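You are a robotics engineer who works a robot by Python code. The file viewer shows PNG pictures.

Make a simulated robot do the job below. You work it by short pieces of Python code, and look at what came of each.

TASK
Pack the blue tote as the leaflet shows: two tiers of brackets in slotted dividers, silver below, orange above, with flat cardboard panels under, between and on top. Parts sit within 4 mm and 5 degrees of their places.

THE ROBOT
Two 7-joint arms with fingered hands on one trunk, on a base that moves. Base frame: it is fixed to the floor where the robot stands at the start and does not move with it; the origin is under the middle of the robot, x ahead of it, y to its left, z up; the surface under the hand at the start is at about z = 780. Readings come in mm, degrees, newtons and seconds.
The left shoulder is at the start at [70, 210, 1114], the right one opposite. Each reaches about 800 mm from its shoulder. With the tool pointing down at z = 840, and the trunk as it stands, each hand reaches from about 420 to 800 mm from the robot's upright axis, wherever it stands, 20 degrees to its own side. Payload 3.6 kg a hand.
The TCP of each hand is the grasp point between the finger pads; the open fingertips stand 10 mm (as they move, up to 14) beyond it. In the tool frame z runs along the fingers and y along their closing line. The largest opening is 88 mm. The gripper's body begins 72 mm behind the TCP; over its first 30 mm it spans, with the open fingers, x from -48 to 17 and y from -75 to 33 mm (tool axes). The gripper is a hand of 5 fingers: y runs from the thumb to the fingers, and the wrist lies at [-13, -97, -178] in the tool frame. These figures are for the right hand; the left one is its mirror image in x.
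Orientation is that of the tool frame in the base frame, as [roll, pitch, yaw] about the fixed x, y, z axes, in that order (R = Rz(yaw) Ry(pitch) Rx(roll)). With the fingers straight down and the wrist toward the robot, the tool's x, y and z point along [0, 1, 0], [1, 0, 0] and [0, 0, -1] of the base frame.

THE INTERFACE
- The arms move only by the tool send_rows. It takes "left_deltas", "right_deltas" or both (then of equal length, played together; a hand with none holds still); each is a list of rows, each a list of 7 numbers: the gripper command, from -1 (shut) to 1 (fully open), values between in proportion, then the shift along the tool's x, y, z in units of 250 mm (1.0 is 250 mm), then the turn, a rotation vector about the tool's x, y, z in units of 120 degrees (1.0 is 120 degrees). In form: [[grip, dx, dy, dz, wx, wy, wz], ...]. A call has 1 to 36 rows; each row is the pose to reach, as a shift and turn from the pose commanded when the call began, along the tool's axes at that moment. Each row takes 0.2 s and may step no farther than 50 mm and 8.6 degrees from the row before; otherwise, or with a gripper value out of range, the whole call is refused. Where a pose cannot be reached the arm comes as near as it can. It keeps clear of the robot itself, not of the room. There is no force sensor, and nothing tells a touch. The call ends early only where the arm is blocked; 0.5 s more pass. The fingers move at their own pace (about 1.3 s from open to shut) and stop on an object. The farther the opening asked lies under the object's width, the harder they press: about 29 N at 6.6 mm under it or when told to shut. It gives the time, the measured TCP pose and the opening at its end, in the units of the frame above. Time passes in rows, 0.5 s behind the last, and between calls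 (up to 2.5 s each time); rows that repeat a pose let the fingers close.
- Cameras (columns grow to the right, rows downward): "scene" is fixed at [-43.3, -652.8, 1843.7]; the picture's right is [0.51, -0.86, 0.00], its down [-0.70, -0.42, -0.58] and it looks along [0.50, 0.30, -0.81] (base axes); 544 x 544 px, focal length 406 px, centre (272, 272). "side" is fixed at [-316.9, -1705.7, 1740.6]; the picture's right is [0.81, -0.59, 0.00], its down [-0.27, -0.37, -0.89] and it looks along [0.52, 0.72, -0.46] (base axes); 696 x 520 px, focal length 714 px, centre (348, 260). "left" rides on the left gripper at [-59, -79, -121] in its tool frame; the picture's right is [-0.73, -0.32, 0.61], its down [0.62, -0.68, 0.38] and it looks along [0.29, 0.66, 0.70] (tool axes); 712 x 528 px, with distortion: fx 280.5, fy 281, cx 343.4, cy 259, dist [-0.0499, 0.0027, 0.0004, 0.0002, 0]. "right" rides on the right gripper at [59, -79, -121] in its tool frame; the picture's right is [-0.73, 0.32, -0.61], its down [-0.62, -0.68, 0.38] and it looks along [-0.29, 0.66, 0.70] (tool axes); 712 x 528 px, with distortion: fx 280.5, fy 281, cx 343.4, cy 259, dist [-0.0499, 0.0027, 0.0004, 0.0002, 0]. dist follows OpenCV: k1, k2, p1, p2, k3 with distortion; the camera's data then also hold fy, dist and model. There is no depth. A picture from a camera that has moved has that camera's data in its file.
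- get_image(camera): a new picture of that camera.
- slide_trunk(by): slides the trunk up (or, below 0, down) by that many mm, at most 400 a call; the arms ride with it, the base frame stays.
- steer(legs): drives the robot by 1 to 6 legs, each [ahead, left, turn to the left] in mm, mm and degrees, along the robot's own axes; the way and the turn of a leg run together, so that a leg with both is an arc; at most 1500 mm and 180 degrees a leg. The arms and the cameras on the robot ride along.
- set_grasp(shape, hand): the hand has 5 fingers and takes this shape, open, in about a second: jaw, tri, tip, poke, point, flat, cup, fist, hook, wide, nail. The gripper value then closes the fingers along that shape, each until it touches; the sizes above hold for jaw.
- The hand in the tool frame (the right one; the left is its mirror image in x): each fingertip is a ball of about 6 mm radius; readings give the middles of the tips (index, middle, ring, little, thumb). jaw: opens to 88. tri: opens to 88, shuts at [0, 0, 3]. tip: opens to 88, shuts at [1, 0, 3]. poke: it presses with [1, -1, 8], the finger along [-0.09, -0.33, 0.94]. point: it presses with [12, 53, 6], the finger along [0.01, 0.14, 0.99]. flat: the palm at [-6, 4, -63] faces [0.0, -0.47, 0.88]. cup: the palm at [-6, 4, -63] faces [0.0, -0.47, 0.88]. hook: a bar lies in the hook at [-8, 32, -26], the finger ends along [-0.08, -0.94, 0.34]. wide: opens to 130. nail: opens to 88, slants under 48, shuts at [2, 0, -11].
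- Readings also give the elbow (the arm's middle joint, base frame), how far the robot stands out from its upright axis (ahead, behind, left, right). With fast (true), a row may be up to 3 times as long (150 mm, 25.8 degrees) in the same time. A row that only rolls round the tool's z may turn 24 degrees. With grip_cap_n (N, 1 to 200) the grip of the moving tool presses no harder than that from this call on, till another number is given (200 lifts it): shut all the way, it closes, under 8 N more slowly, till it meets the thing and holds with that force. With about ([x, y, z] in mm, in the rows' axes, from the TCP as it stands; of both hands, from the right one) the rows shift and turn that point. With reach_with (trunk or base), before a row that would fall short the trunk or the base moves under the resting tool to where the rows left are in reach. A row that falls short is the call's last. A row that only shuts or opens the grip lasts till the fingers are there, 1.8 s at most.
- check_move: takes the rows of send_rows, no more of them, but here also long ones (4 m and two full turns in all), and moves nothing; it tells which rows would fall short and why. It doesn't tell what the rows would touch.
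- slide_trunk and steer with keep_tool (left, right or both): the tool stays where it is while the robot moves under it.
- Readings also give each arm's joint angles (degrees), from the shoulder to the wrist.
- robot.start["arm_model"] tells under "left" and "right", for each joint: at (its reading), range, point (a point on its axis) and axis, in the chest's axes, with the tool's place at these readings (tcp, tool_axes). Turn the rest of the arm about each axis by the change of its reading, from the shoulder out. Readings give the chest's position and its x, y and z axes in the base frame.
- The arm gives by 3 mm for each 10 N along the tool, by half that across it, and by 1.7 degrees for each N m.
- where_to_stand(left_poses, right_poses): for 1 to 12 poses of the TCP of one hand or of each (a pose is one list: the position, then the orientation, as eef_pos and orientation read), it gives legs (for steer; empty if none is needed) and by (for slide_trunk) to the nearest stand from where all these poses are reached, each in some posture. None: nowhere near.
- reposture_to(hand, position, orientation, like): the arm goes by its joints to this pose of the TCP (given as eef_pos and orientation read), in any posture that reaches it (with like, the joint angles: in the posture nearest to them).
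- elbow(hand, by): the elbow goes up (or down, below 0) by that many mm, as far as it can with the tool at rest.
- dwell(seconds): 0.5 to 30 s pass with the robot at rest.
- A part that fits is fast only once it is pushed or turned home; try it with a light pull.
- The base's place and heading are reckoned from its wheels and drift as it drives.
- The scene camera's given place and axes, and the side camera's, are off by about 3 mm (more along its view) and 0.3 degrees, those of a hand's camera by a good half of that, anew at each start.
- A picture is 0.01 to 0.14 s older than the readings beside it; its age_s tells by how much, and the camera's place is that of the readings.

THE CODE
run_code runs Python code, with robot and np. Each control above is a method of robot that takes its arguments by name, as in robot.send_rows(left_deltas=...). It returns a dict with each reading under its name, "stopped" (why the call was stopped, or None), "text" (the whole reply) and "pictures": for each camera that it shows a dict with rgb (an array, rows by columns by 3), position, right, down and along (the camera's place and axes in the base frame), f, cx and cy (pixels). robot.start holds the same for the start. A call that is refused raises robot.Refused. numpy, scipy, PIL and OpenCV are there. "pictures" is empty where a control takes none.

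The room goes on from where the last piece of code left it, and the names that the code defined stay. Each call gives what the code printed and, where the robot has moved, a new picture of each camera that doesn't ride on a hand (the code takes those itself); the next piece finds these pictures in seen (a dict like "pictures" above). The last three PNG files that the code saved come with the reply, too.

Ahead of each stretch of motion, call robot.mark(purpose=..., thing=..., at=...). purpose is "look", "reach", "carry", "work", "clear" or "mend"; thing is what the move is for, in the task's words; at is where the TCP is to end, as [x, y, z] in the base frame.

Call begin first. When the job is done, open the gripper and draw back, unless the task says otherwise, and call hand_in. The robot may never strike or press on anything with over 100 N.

Request:
begin()

```text
The code runs in /workdir/runs/start0.
t: 0.0
left_eef_pos: [406.0, -65.3, 1060.5]
left_orientation: [-179.9, 0.0, 90.1]
left_width: 87.6
left_shape: jaw
left_fingertips: [[-4.4, 49.1, 2.7], [8.5, 49.6, 3.0], [23.0, 50.2, 0.5], [36.0, 48.2, -16.2], [-0.1, -50.2, 0.9]]
left_joint angles: [128.9, 10.0, -99.7, 114.1, -92.2, 80.6, -75.7]
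left_elbow: [309.3, 238.7, 1301.8]
right_eef_pos: [318.0, -472.4, 1137.7]
right_orientation: [-179.9, -0.1, 90.0]
right_width: 87.8
right_shape: jaw
right_fingertips: [[5.3, 48.8, 1.7], [-9.7, 49.6, 2.5], [-23.2, 49.9, -0.3], [-36.0, 47.9, -16.6], [0.4, -50.4, 1.0]]
right_joint angles: [72.4, 116.1, -38.9, 115.1, 108.9, -80.7, 7.5]
right_elbow: [-39.6, -495.1, 1171.2]
trunk travel left (down, up): [-650.0, 290.0]
robot x, y, heading: [0.7, -0.1, -0.0]
stands out: [470.0, 267.0, 296.0, 566.0]
chest position: [1.8, -1.6, 1114.5]
chest axes: [[1.0, 0.0, -0.0015], [0.0, 1.0, 0.0018], [0.0015, -0.0018, 1.0]]
at 0 s; pictures: scene, side
```

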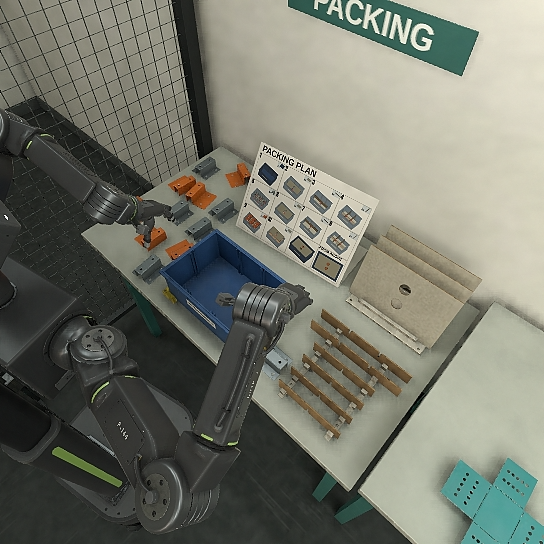

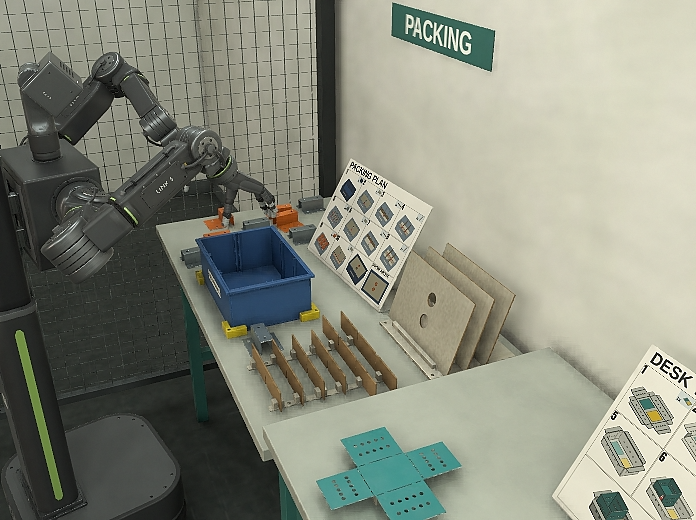

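```python
import numpy as np, cv2
from PIL import Image
print(robot.start.keys())
print(robot.start['arm_model'])
ims={}
for c in ['scene','side','left','right']:
    r=robot.get_image(camera=c)
    p=r['pictures'][c]; ims[c]=p
    print(c,{k:v for k,v in p.items() if k!='rgb'})
Image.fromarray(ims['left']['rgb']).save('left.png')
Image.fromarray(ims['right']['rgb']).save('right.png')
Image.fromarray(ims['scene']['rgb']).crop((60,120,500,480)).resize((1540,1260),Image.LANCZOS).save('sc.png')
```

```text
dict_keys(['stopped', 'text', 't', 'left_eef_pos', 'left_orientation', 'left_width', 'left_shape', 'left_fingertips', 'left_joint angles', 'left_elbow', 'right_eef_pos', 'right_orientation', 'right_width', 'right_shape', 'right_fingertips', 'right_joint angles', 'right_elbow', 'trunk travel left (down, up)', 'robot x, y, heading', 'stands out', 'chest position', 'chest axes', 'pictures', 'arm_model'])
{'left': {'at': [128.9, 9.96, -99.75, 114.14, -92.18, 80.64, -75.69], 'range': [[-66.0, 170.0], [-23.0, 147.0], [-147.0, 147.0], [2.0, 144.0], [-164.0, 164.0], [-81.0, 81.0], [-172.0, 172.0]], 'point': [[68.4, 144.3, 0.0], [68.4, 212.2, -0.1], [138.8, 228.3, 56.9], [310.2, 237.4, 189.2], [324.5, 141.2, 179.9], [305.7, -48.3, 125.6], [338.9, -48.4, 81.7]], 'axis': [[0.0, -1.0, 0.0018], [-0.6292, 0.0014, 0.7773], [-0.7656, -0.174, -0.6194], [0.5973, 0.1654, -0.7847], [0.095, 0.957, 0.274], [0.773, -0.2444, 0.5854], [-0.6034, 0.0015, 0.7974]], 'slides': [False, False, False, False, False, False, False], 'tcp': [402.9, -61.3, -52.0], 'tool_axes': [[-0.0014, 1.0, -0.0029], [1.0, 0.0014, 0.002], [0.002, -0.0029, -1.0]]}, 'right': {'at': [72.37, 116.13, -38.94, 115.05, 108.93, -80.7, 7.53], 'range': [[-66.0, 170.0], [-23.0, 147.0], [-147.0, 147.0], [2.0, 144.0], [-164.0, 164.0], [-81.0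, 81.0], [-172.0, 172.0]], 'point': [[68.4, -140.4, 0.5], [68.4, -208.3, 0.6], [29.7, -290.9, 13.0], [-38.0, -491.7, 58.5], [42.3, -506.6, 112.0], [216.1, -480.8, 203.4], [249.3, -481.0, 159.5]], 'axis': [[0.0, -1.0, 0.0018], [-0.3015, -0.0017, -0.9535], [-0.4199, -0.8976, 0.1343], [-0.4763, 0.3439, 0.8092], [0.8777, 0.1303, 0.4613], [0.1042, -0.9912, 0.0817], [0.6035, -0.0023, -0.7974]], 'slides': [False, False, False, False, False, False, False], 'tcp': [313.3, -468.7, 25.7], 'tool_axes': [[0.0003, 1.0, -0.0026], [1.0, -0.0003, 0.0021], [0.0021, -0.0026, -1.0]]}}
scene {'position': array([ -43.3, -652.8, 1843.7]), 'right': array([ 0.5144, -0.8576,  0.    ]), 'down': array([-0.6978, -0.4186, -0.5813]), 'along': array([ 0.4985,  0.299 , -0.8137]), 'f': 405.6, 'cx': 272.0, 'cy': 272.0, 'age_s': 0.076}
side {'position': array([ -316.9, -1705.7,  1740.6]), 'right': array([ 0.8108, -0.5853,  0.    ]), 'down': array([-0.2687, -0.3723, -0.8884]), 'along': array([ 0.5199,  0.7203, -0.4591]), 'f': 714.3, 'cx': 348.0, 'cy': 260.0, 'age_s': 0.09}
left {'position': array([ 327.9, -123.9, 1180.8]), 'right': array([-0.3237, -0.7252, -0.6077]), 'down': array([-0.6827,  0.6238, -0.3806]), 'along': array([ 0.6551,  0.2917, -0.697 ]), 'f': 280.5, 'cx': 343.4, 'cy': 259.0, 'fy': 281.0, 'dist': array([-0.0499,  0.0027,  0.0004,  0.0002,  0.    ]), 'model': 'radial', 'age_s': 0.05}
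right {'position': array([ 239.3, -413.5, 1257.5]), 'right': array([ 0.3237, -0.7266,  0.6061]), 'down': array([-0.6821, -0.6231, -0.3827]), 'along': array([ 0.6557, -0.2896, -0.6973]), 'f': 280.5, 'cx': 343.4, 'cy': 259.0, 'fy': 281.0, 'dist': array([-0.0499,  0.0027,  0.0004,  0.0002,  0.    ]), 'model': 'radial', 'age_s': 0.048}
at 0 s; pictures: left.png, right.png, sc.png
```

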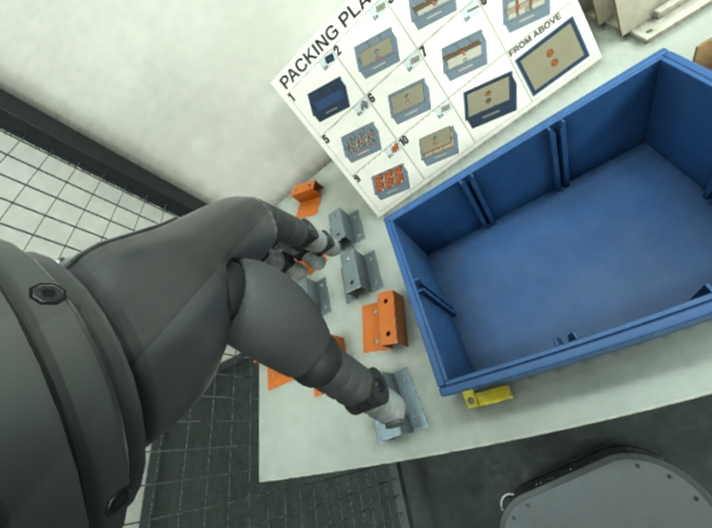

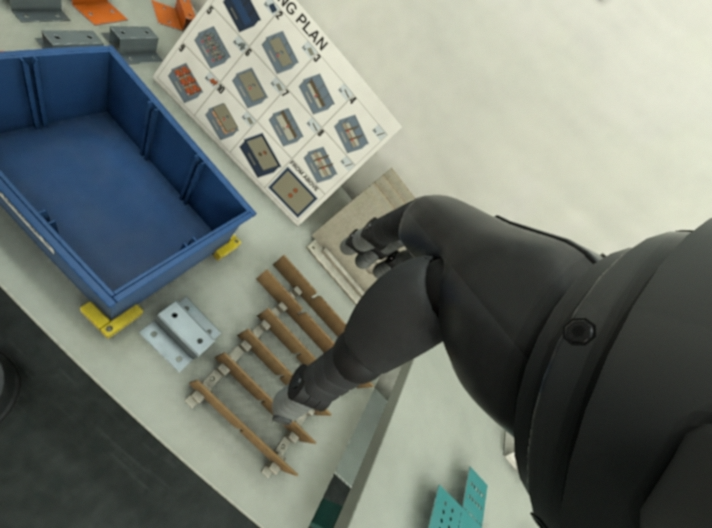

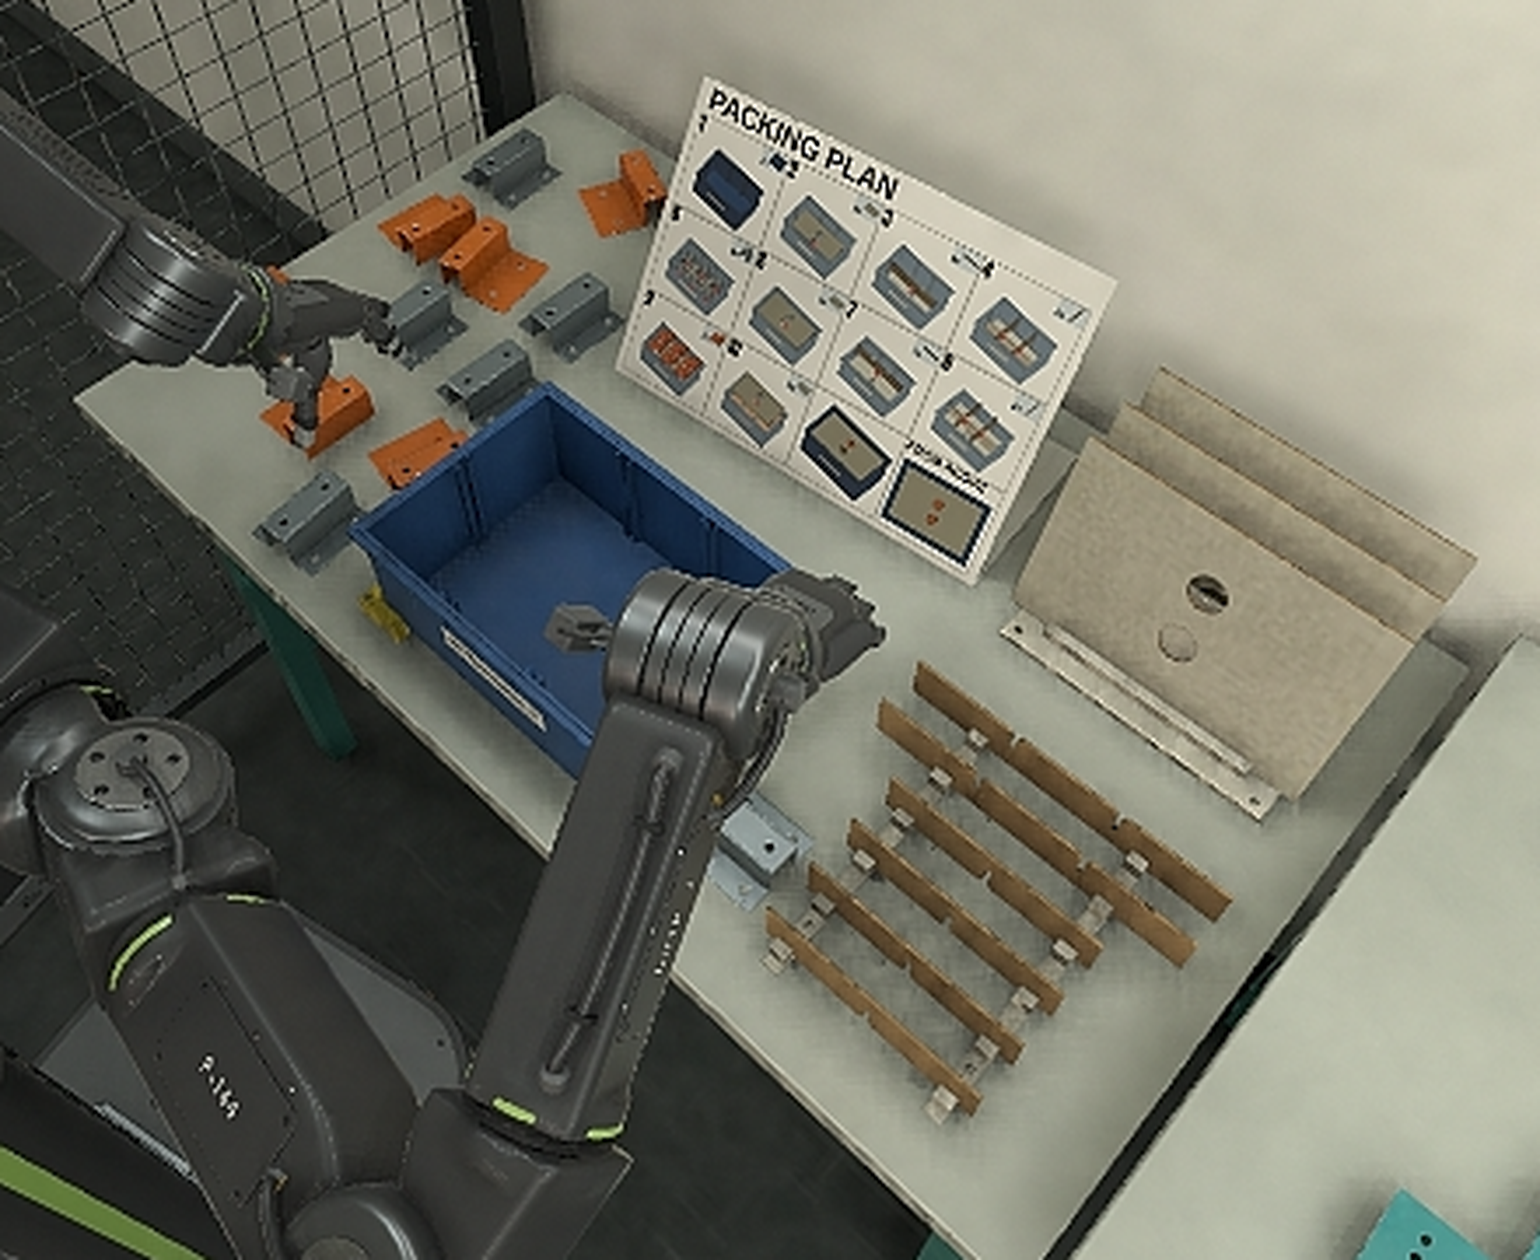

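```python
from scipy.spatial.transform import Rotation as Rot
def grab(c,n=4):
    acc=0
    for i in range(n):
        p=robot.get_image(camera=c)['pictures'][c]
        acc=acc+p['rgb'].astype(np.float32)
    p=dict(p); p['rgb']=(acc/n).round().astype(np.uint8); p['f32']=acc/n
    return p
def Kof(p): return np.array([[p['f'],0,p['cx']],[0,p.get('fy',p['f']),p['cy']],[0,0,1.]])
def Rof(p): return np.array([p['right'],p['down'],p['along']])
def proj(p,X):
    X=np.asarray(X,float); sh=X.shape[:-1]
    Y=(X.reshape(-1,3)-p['position'])@Rof(p).T
    x=Y[:,0]/Y[:,2]; y=Y[:,1]/Y[:,2]
    if 'dist' in p:
        k1,k2,p1,p2,k3=p['dist']; r2=x*x+y*y; s=1+k1*r2+k2*r2*r2+k3*r2**3
        x,y=x*s+2*p1*x*y+p2*(r2+2*x*x), y*s+p1*(r2+2*y*y)+2*p2*x*y
    uv=np.stack([p['f']*x+p['cx'],p.get('fy',p['f'])*y+p['cy']],-1)
    uv[Y[:,2]<=0]=-1e4
    return uv.reshape(sh+(2,))
def ray(p,uv):
    uv=np.asarray(uv,float)
    xd=(uv[0]-p['cx'])/p['f']; yd=(uv[1]-p['cy'])/p.get('fy',p['f']); x,y=xd,yd
    if 'dist' in p:
        k1,k2,p1,p2,k3=p['dist']
        for i in range(30):
            r2=x*x+y*y; s=1+k1*r2+k2*r2*r2+k3*r2**3
            x,y=(xd-2*p1*x*y-p2*(r2+2*x*x))/s,(yd-p1*(r2+2*y*y)-2*p2*x*y)/s
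    d=np.array([x,y,1.])@Rof(p); return d/np.linalg.norm(d)
def onz(p,uv,z):
    d=ray(p,uv); return p['position']+d*(z-p['position'][2])/d[2]
def onplane(p,uv,P0,n):
    d=ray(p,uv); return p['position']+d*np.dot(np.array(P0)-p['position'],n)/np.dot(d,n)
def tri(obs):
    A=np.zeros((3,3)); b=np.zeros(3)
    for p,uv in obs:
        d=ray(p,uv); M=np.eye(3)-np.outer(d,d); A+=M; b+=M@p['position']
    X=np.linalg.solve(A,b)
    return X,[np.round(proj(p,X)-uv,1) for p,uv in obs]
def crop(p,box,s,name=None,grid=0):
    x0,y0,x1,y1=box
    im=cv2.resize(p['rgb'][y0:y1,x0:x1],None,fx=s,fy=s,interpolation=cv2.INTER_CUBIC)
    im=np.ascontiguousarray(im)
    if grid:
        for u in range(-(-x0//grid)*grid,x1,grid):
            X=int((u-x0+.5)*s); cv2.line(im,(X,0),(X,10),(255,255,0),1); cv2.putText(im,str(u),(X+2,20),0,.4,(255,255,0),1)
        for v in range(-(-y0//grid)*grid,y1,grid):
            Y=int((v-y0+.5)*s); cv2.line(im,(0,Y),(10,Y),(255,255,0),1); cv2.putText(im,str(v),(12,Y+4),0,.4,(255,255,0),1)
        for u in range(-(-x0//grid)*grid,x1,grid):
            for v in range(-(-y0//grid)*grid,y1,grid):
                cv2.circle(im,(int((u-x0+.5)*s),int((v-y0+.5)*s)),1,(255,0,255),-1)
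    if name: Image.fromarray(im).save(name)
    return im
def warp(p,O,U,V,w,h,s):
    a,b=np.meshgrid(np.arange(int(w*s))/s,np.arange(int(h*s))/s)
    X=np.array(O,float)+a[...,None]*np.array(U,float)+b[...,None]*np.array(V,float)
    uv=proj(p,X).astype(np.float32)
    return cv2.remap(p['rgb'],uv[...,0],uv[...,1],cv2.INTER_CUBIC)
def top(p,x0,x1,y0,y1,z,s,name=None,grid=20):
    # picture up = +x, picture left = +y
    im=np.ascontiguousarray(warp(p,[x1,y1,z],[0,-1,0],[-1,0,0],y1-y0,x1-x0,s))
    if grid:
        for x in range(-(-x0//grid)*grid,x1,grid):
            Y=int((x1-x)*s); cv2.putText(im,str(x),(2,Y+4),0,.4,(255,255,0),1)
            for y in range(-(-y0//grid)*grid,y1,grid):
                cv2.circle(im,(int((y1-y)*s),Y),1,(255,0,255),-1)
        for y in range(-(-y0//grid)*grid,y1,grid):
            cv2.putText(im,str(y),(int((y1-y)*s)-12,12+12*((y//grid)%2)),0,.4,(255,255,0),1)
    if name: Image.fromarray(im).save(name)
    return im
I0={c:grab(c,8) for c in ['scene','side','left','right']}
crop(I0['left'],(260,0,620,230),4,'a.png',20)
crop(I0['right'],(140,0,420,240),5,'b.png',20)
crop(I0['scene'],(225,135,390,295),8,'c.png',20)
print(robot.get_image(camera='scene')['t'] if 't' in robot.get_image(camera='scene') else None)
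```

```text
None
at 0 s; pictures: a.png, b.png, c.png
```

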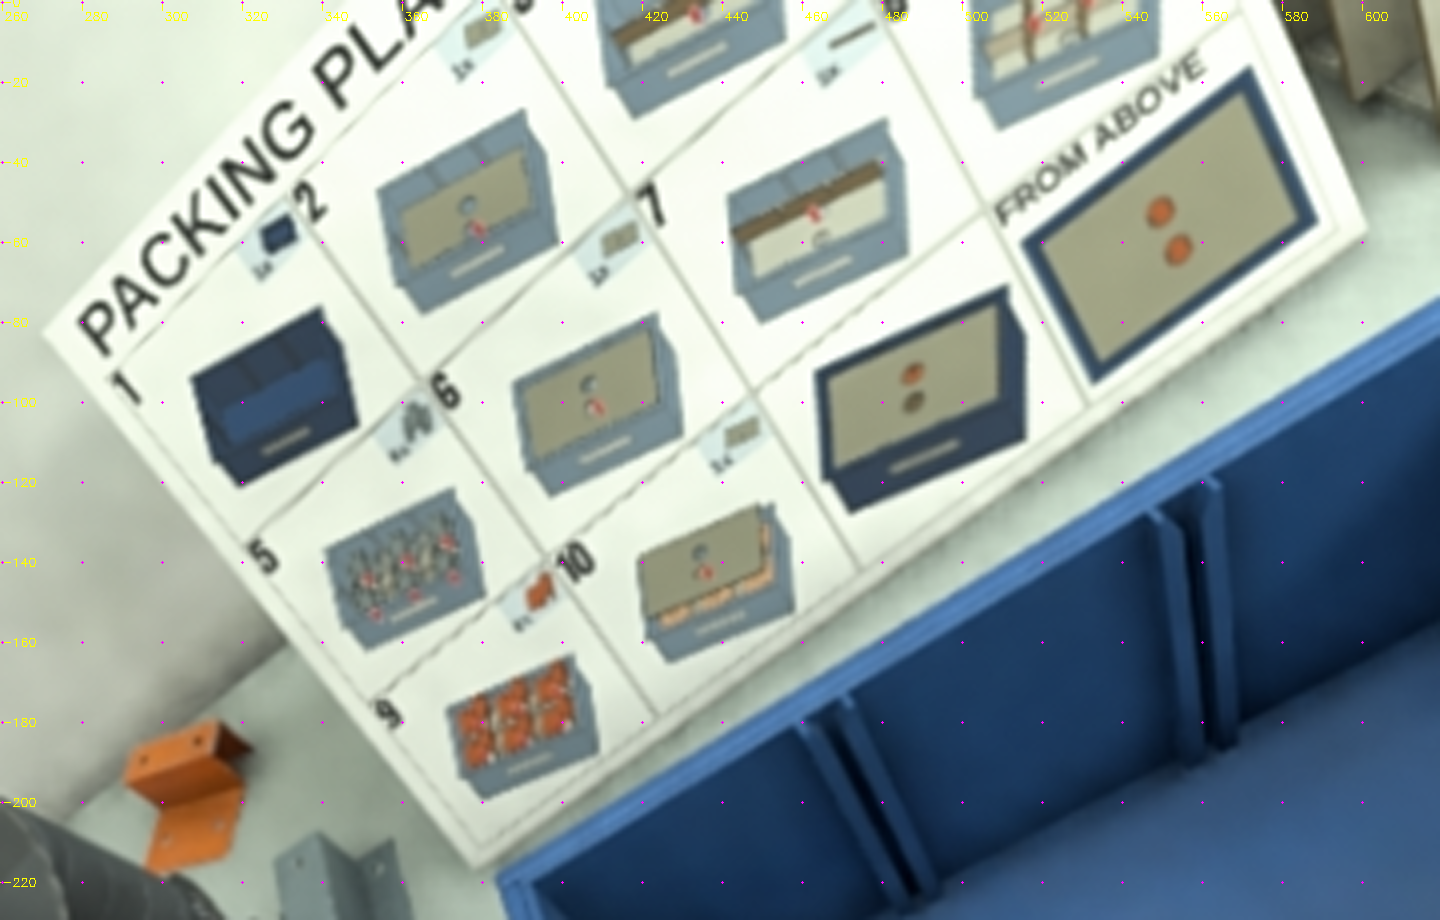

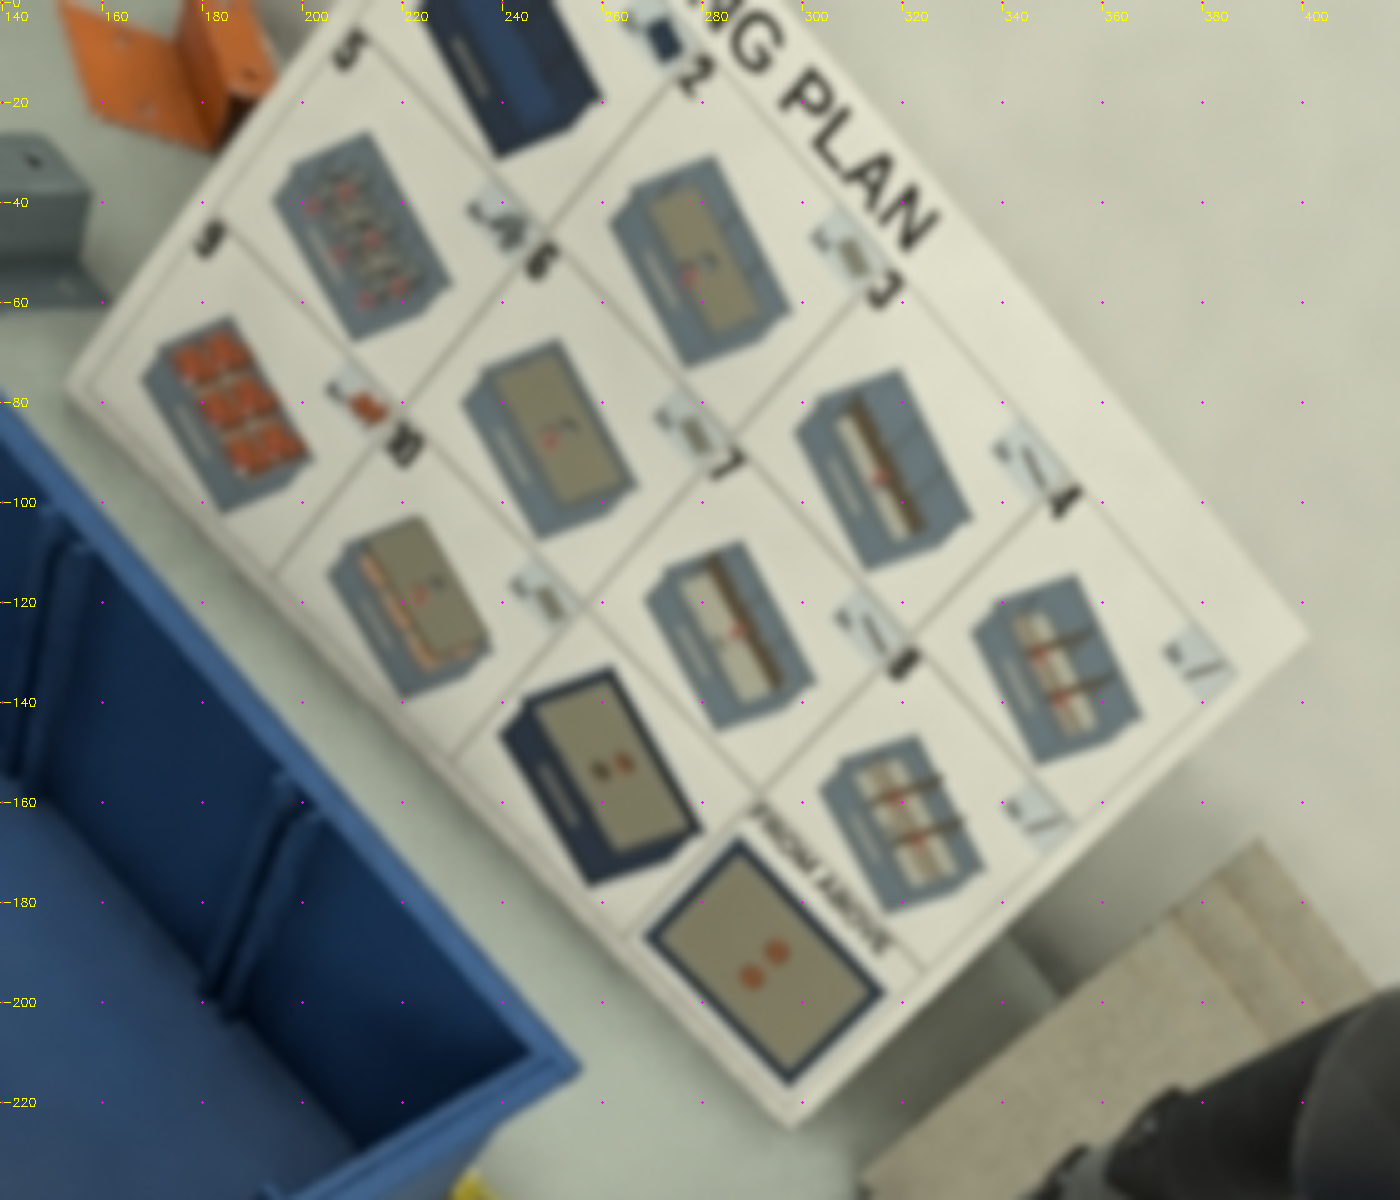

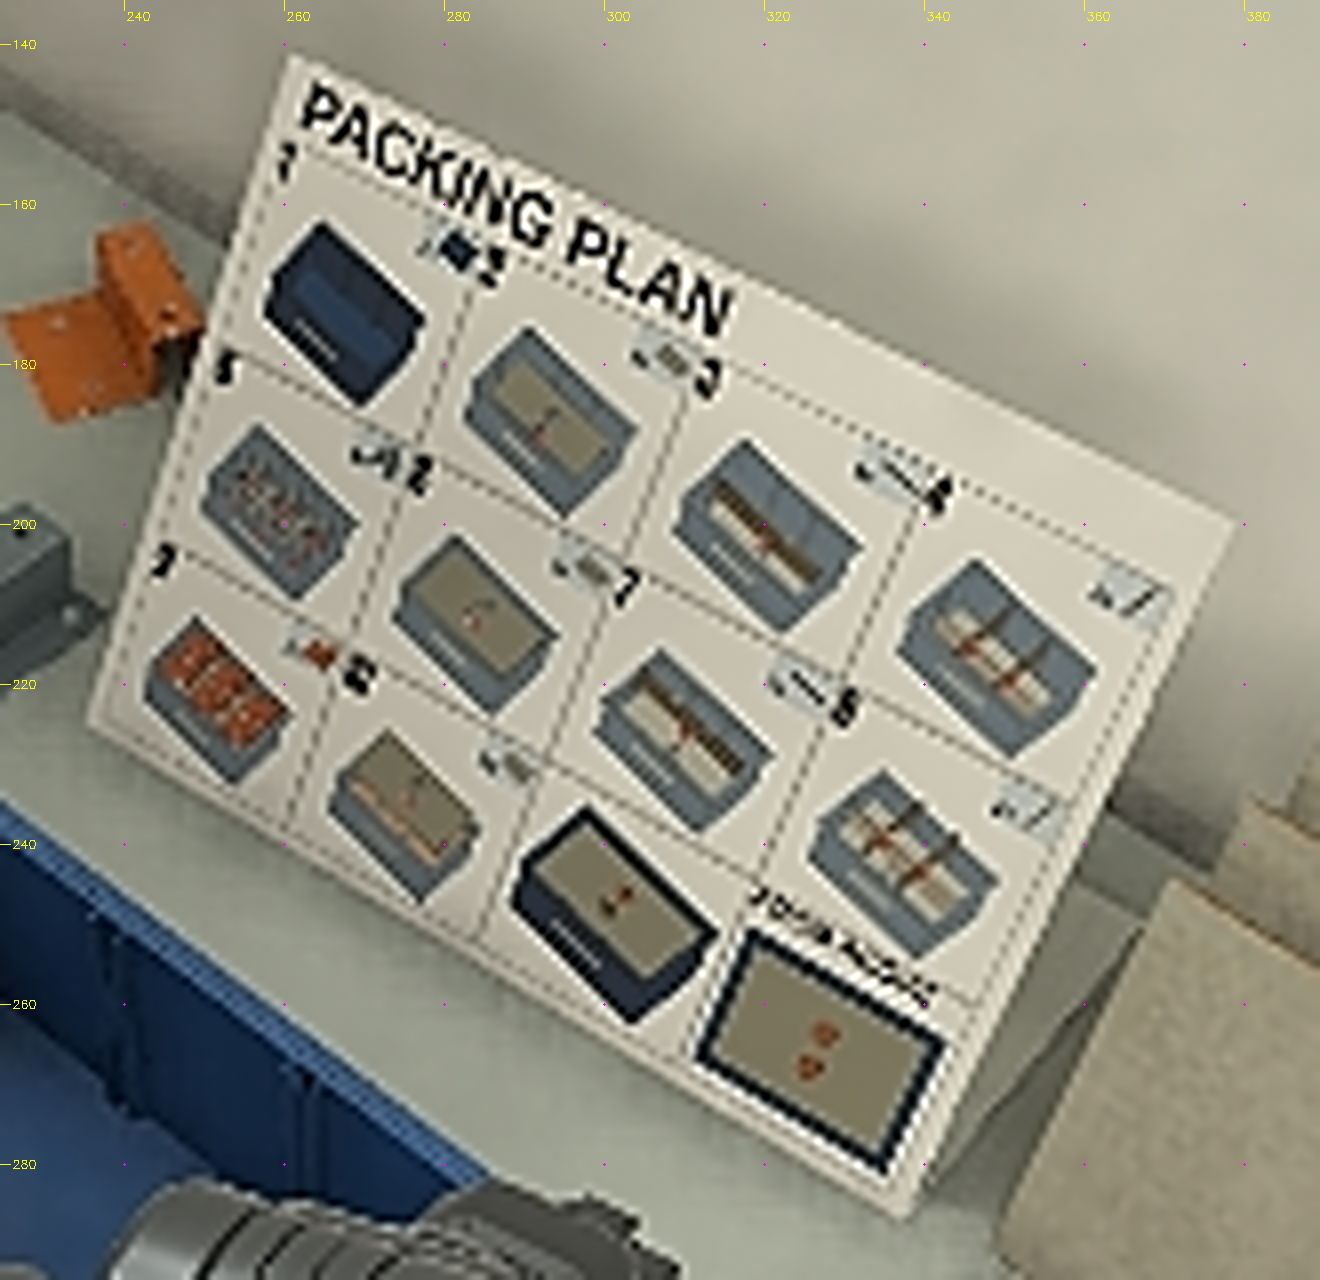

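```python
top(I0['scene'],220,900,-800,500,780,1.2,'a.png',50)
top(I0['left'],220,900,-500,500,780,1.5,'b.png',50)
top(I0['right'],220,900,-800,200,780,1.5,'c.png',50)
```

```text
at 0 s; pictures: a.png, b.png, c.png
```

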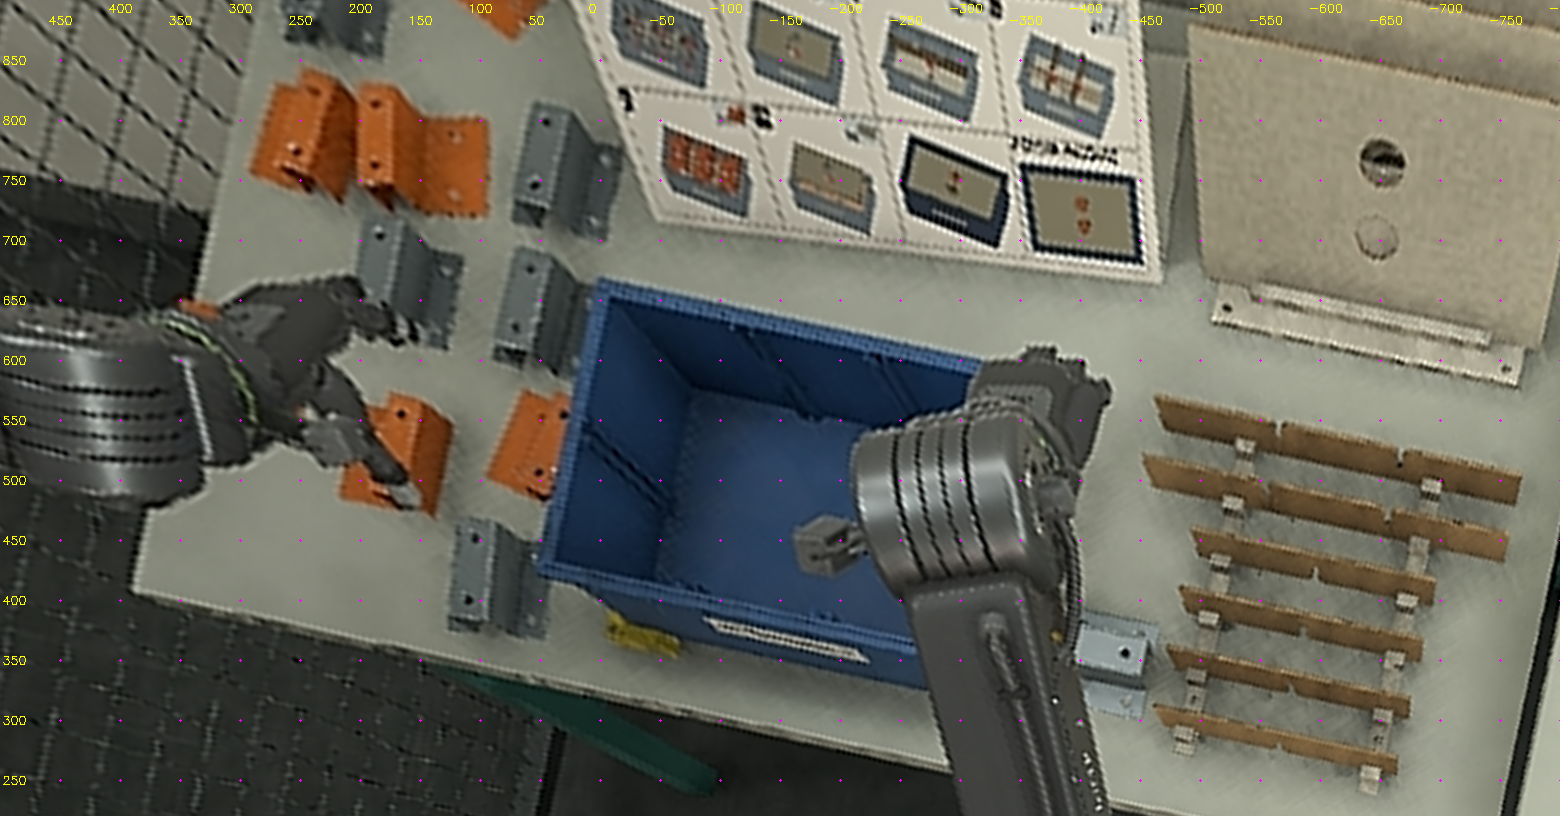

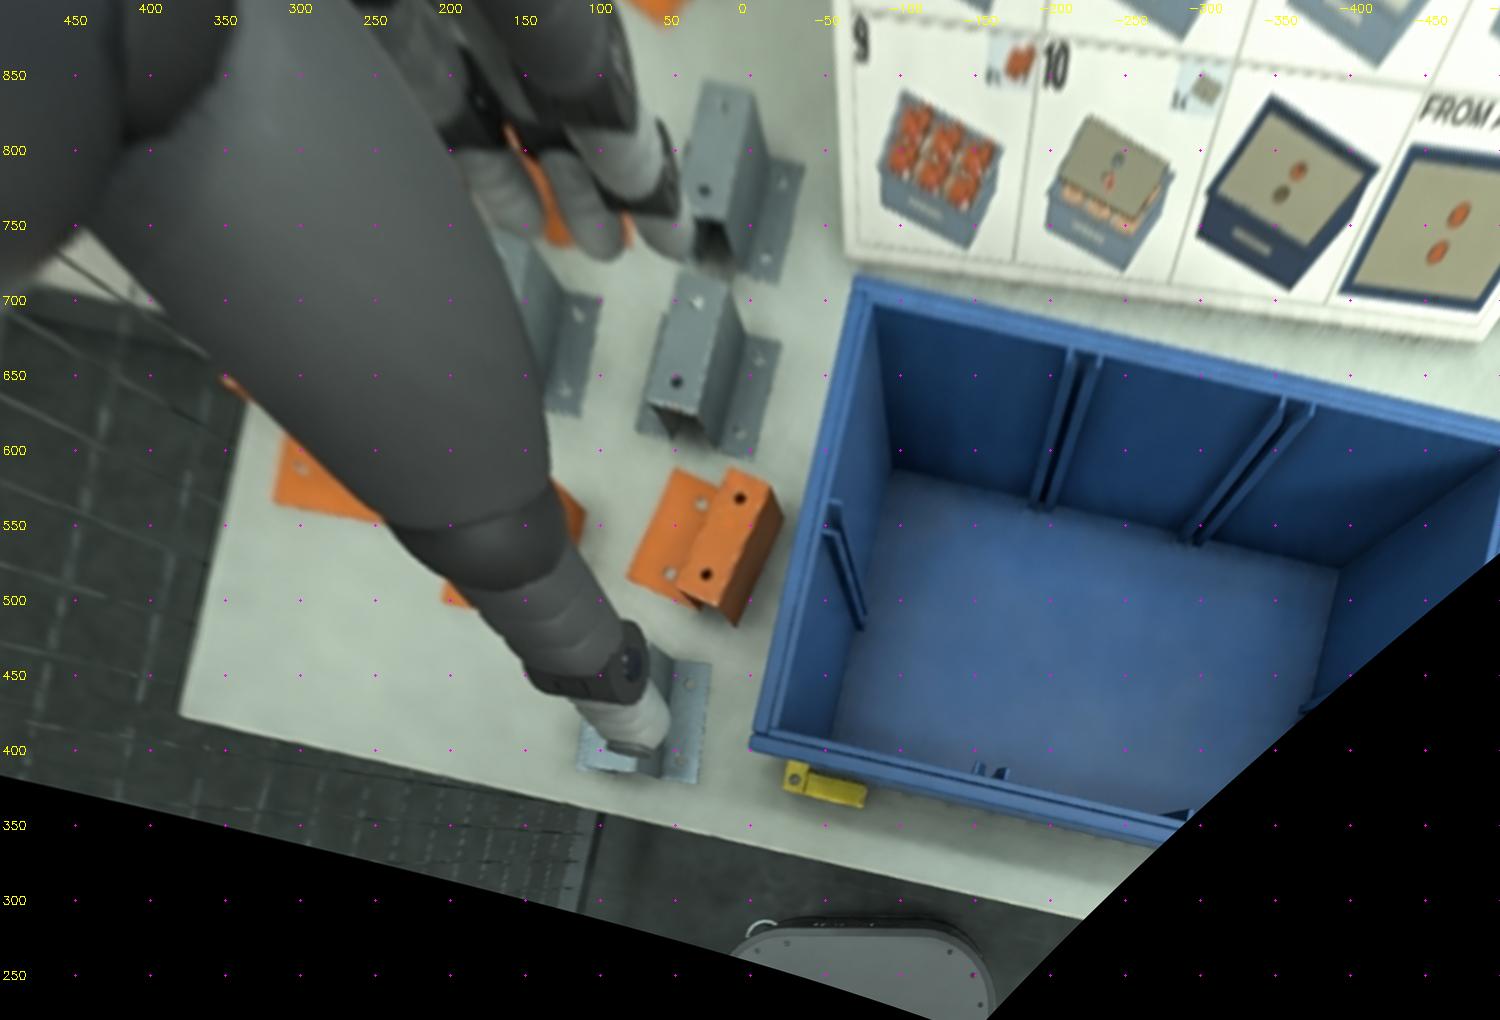

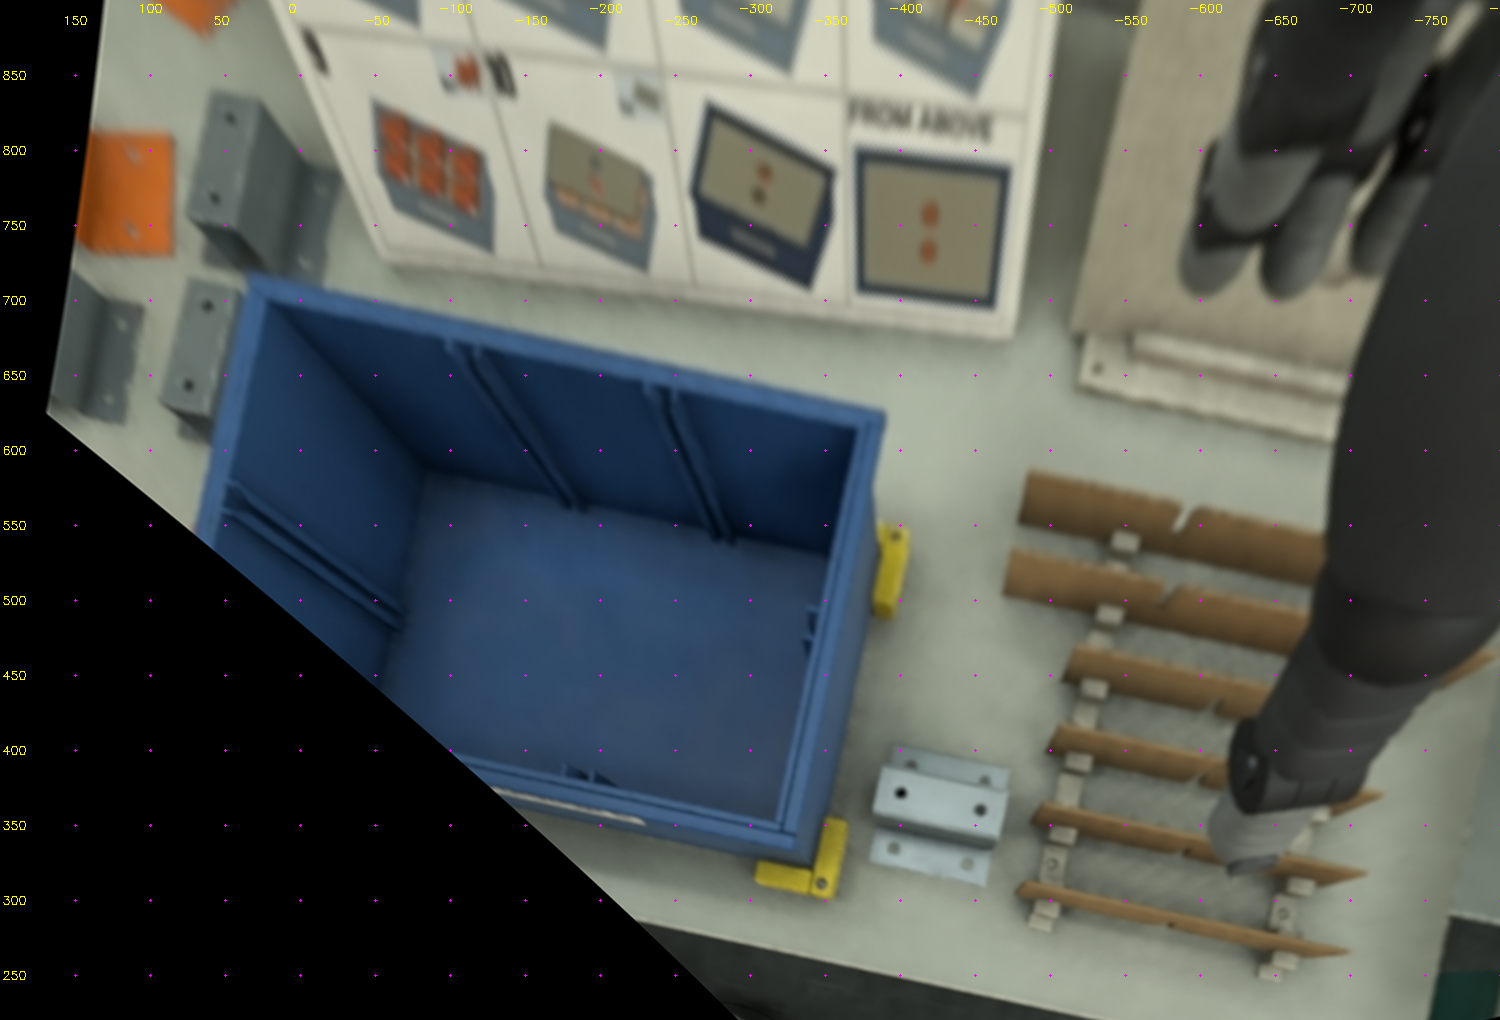

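```python
crop(I0['left'],(360,30,712,430),4,'a.png',20)
crop(I0['right'],(0,30,280,350),4,'b.png',20)
crop(I0['side'],(170,190,530,430),4,'c.png',20)
```

```text
at 0 s; pictures: a.png, b.png, c.png
```

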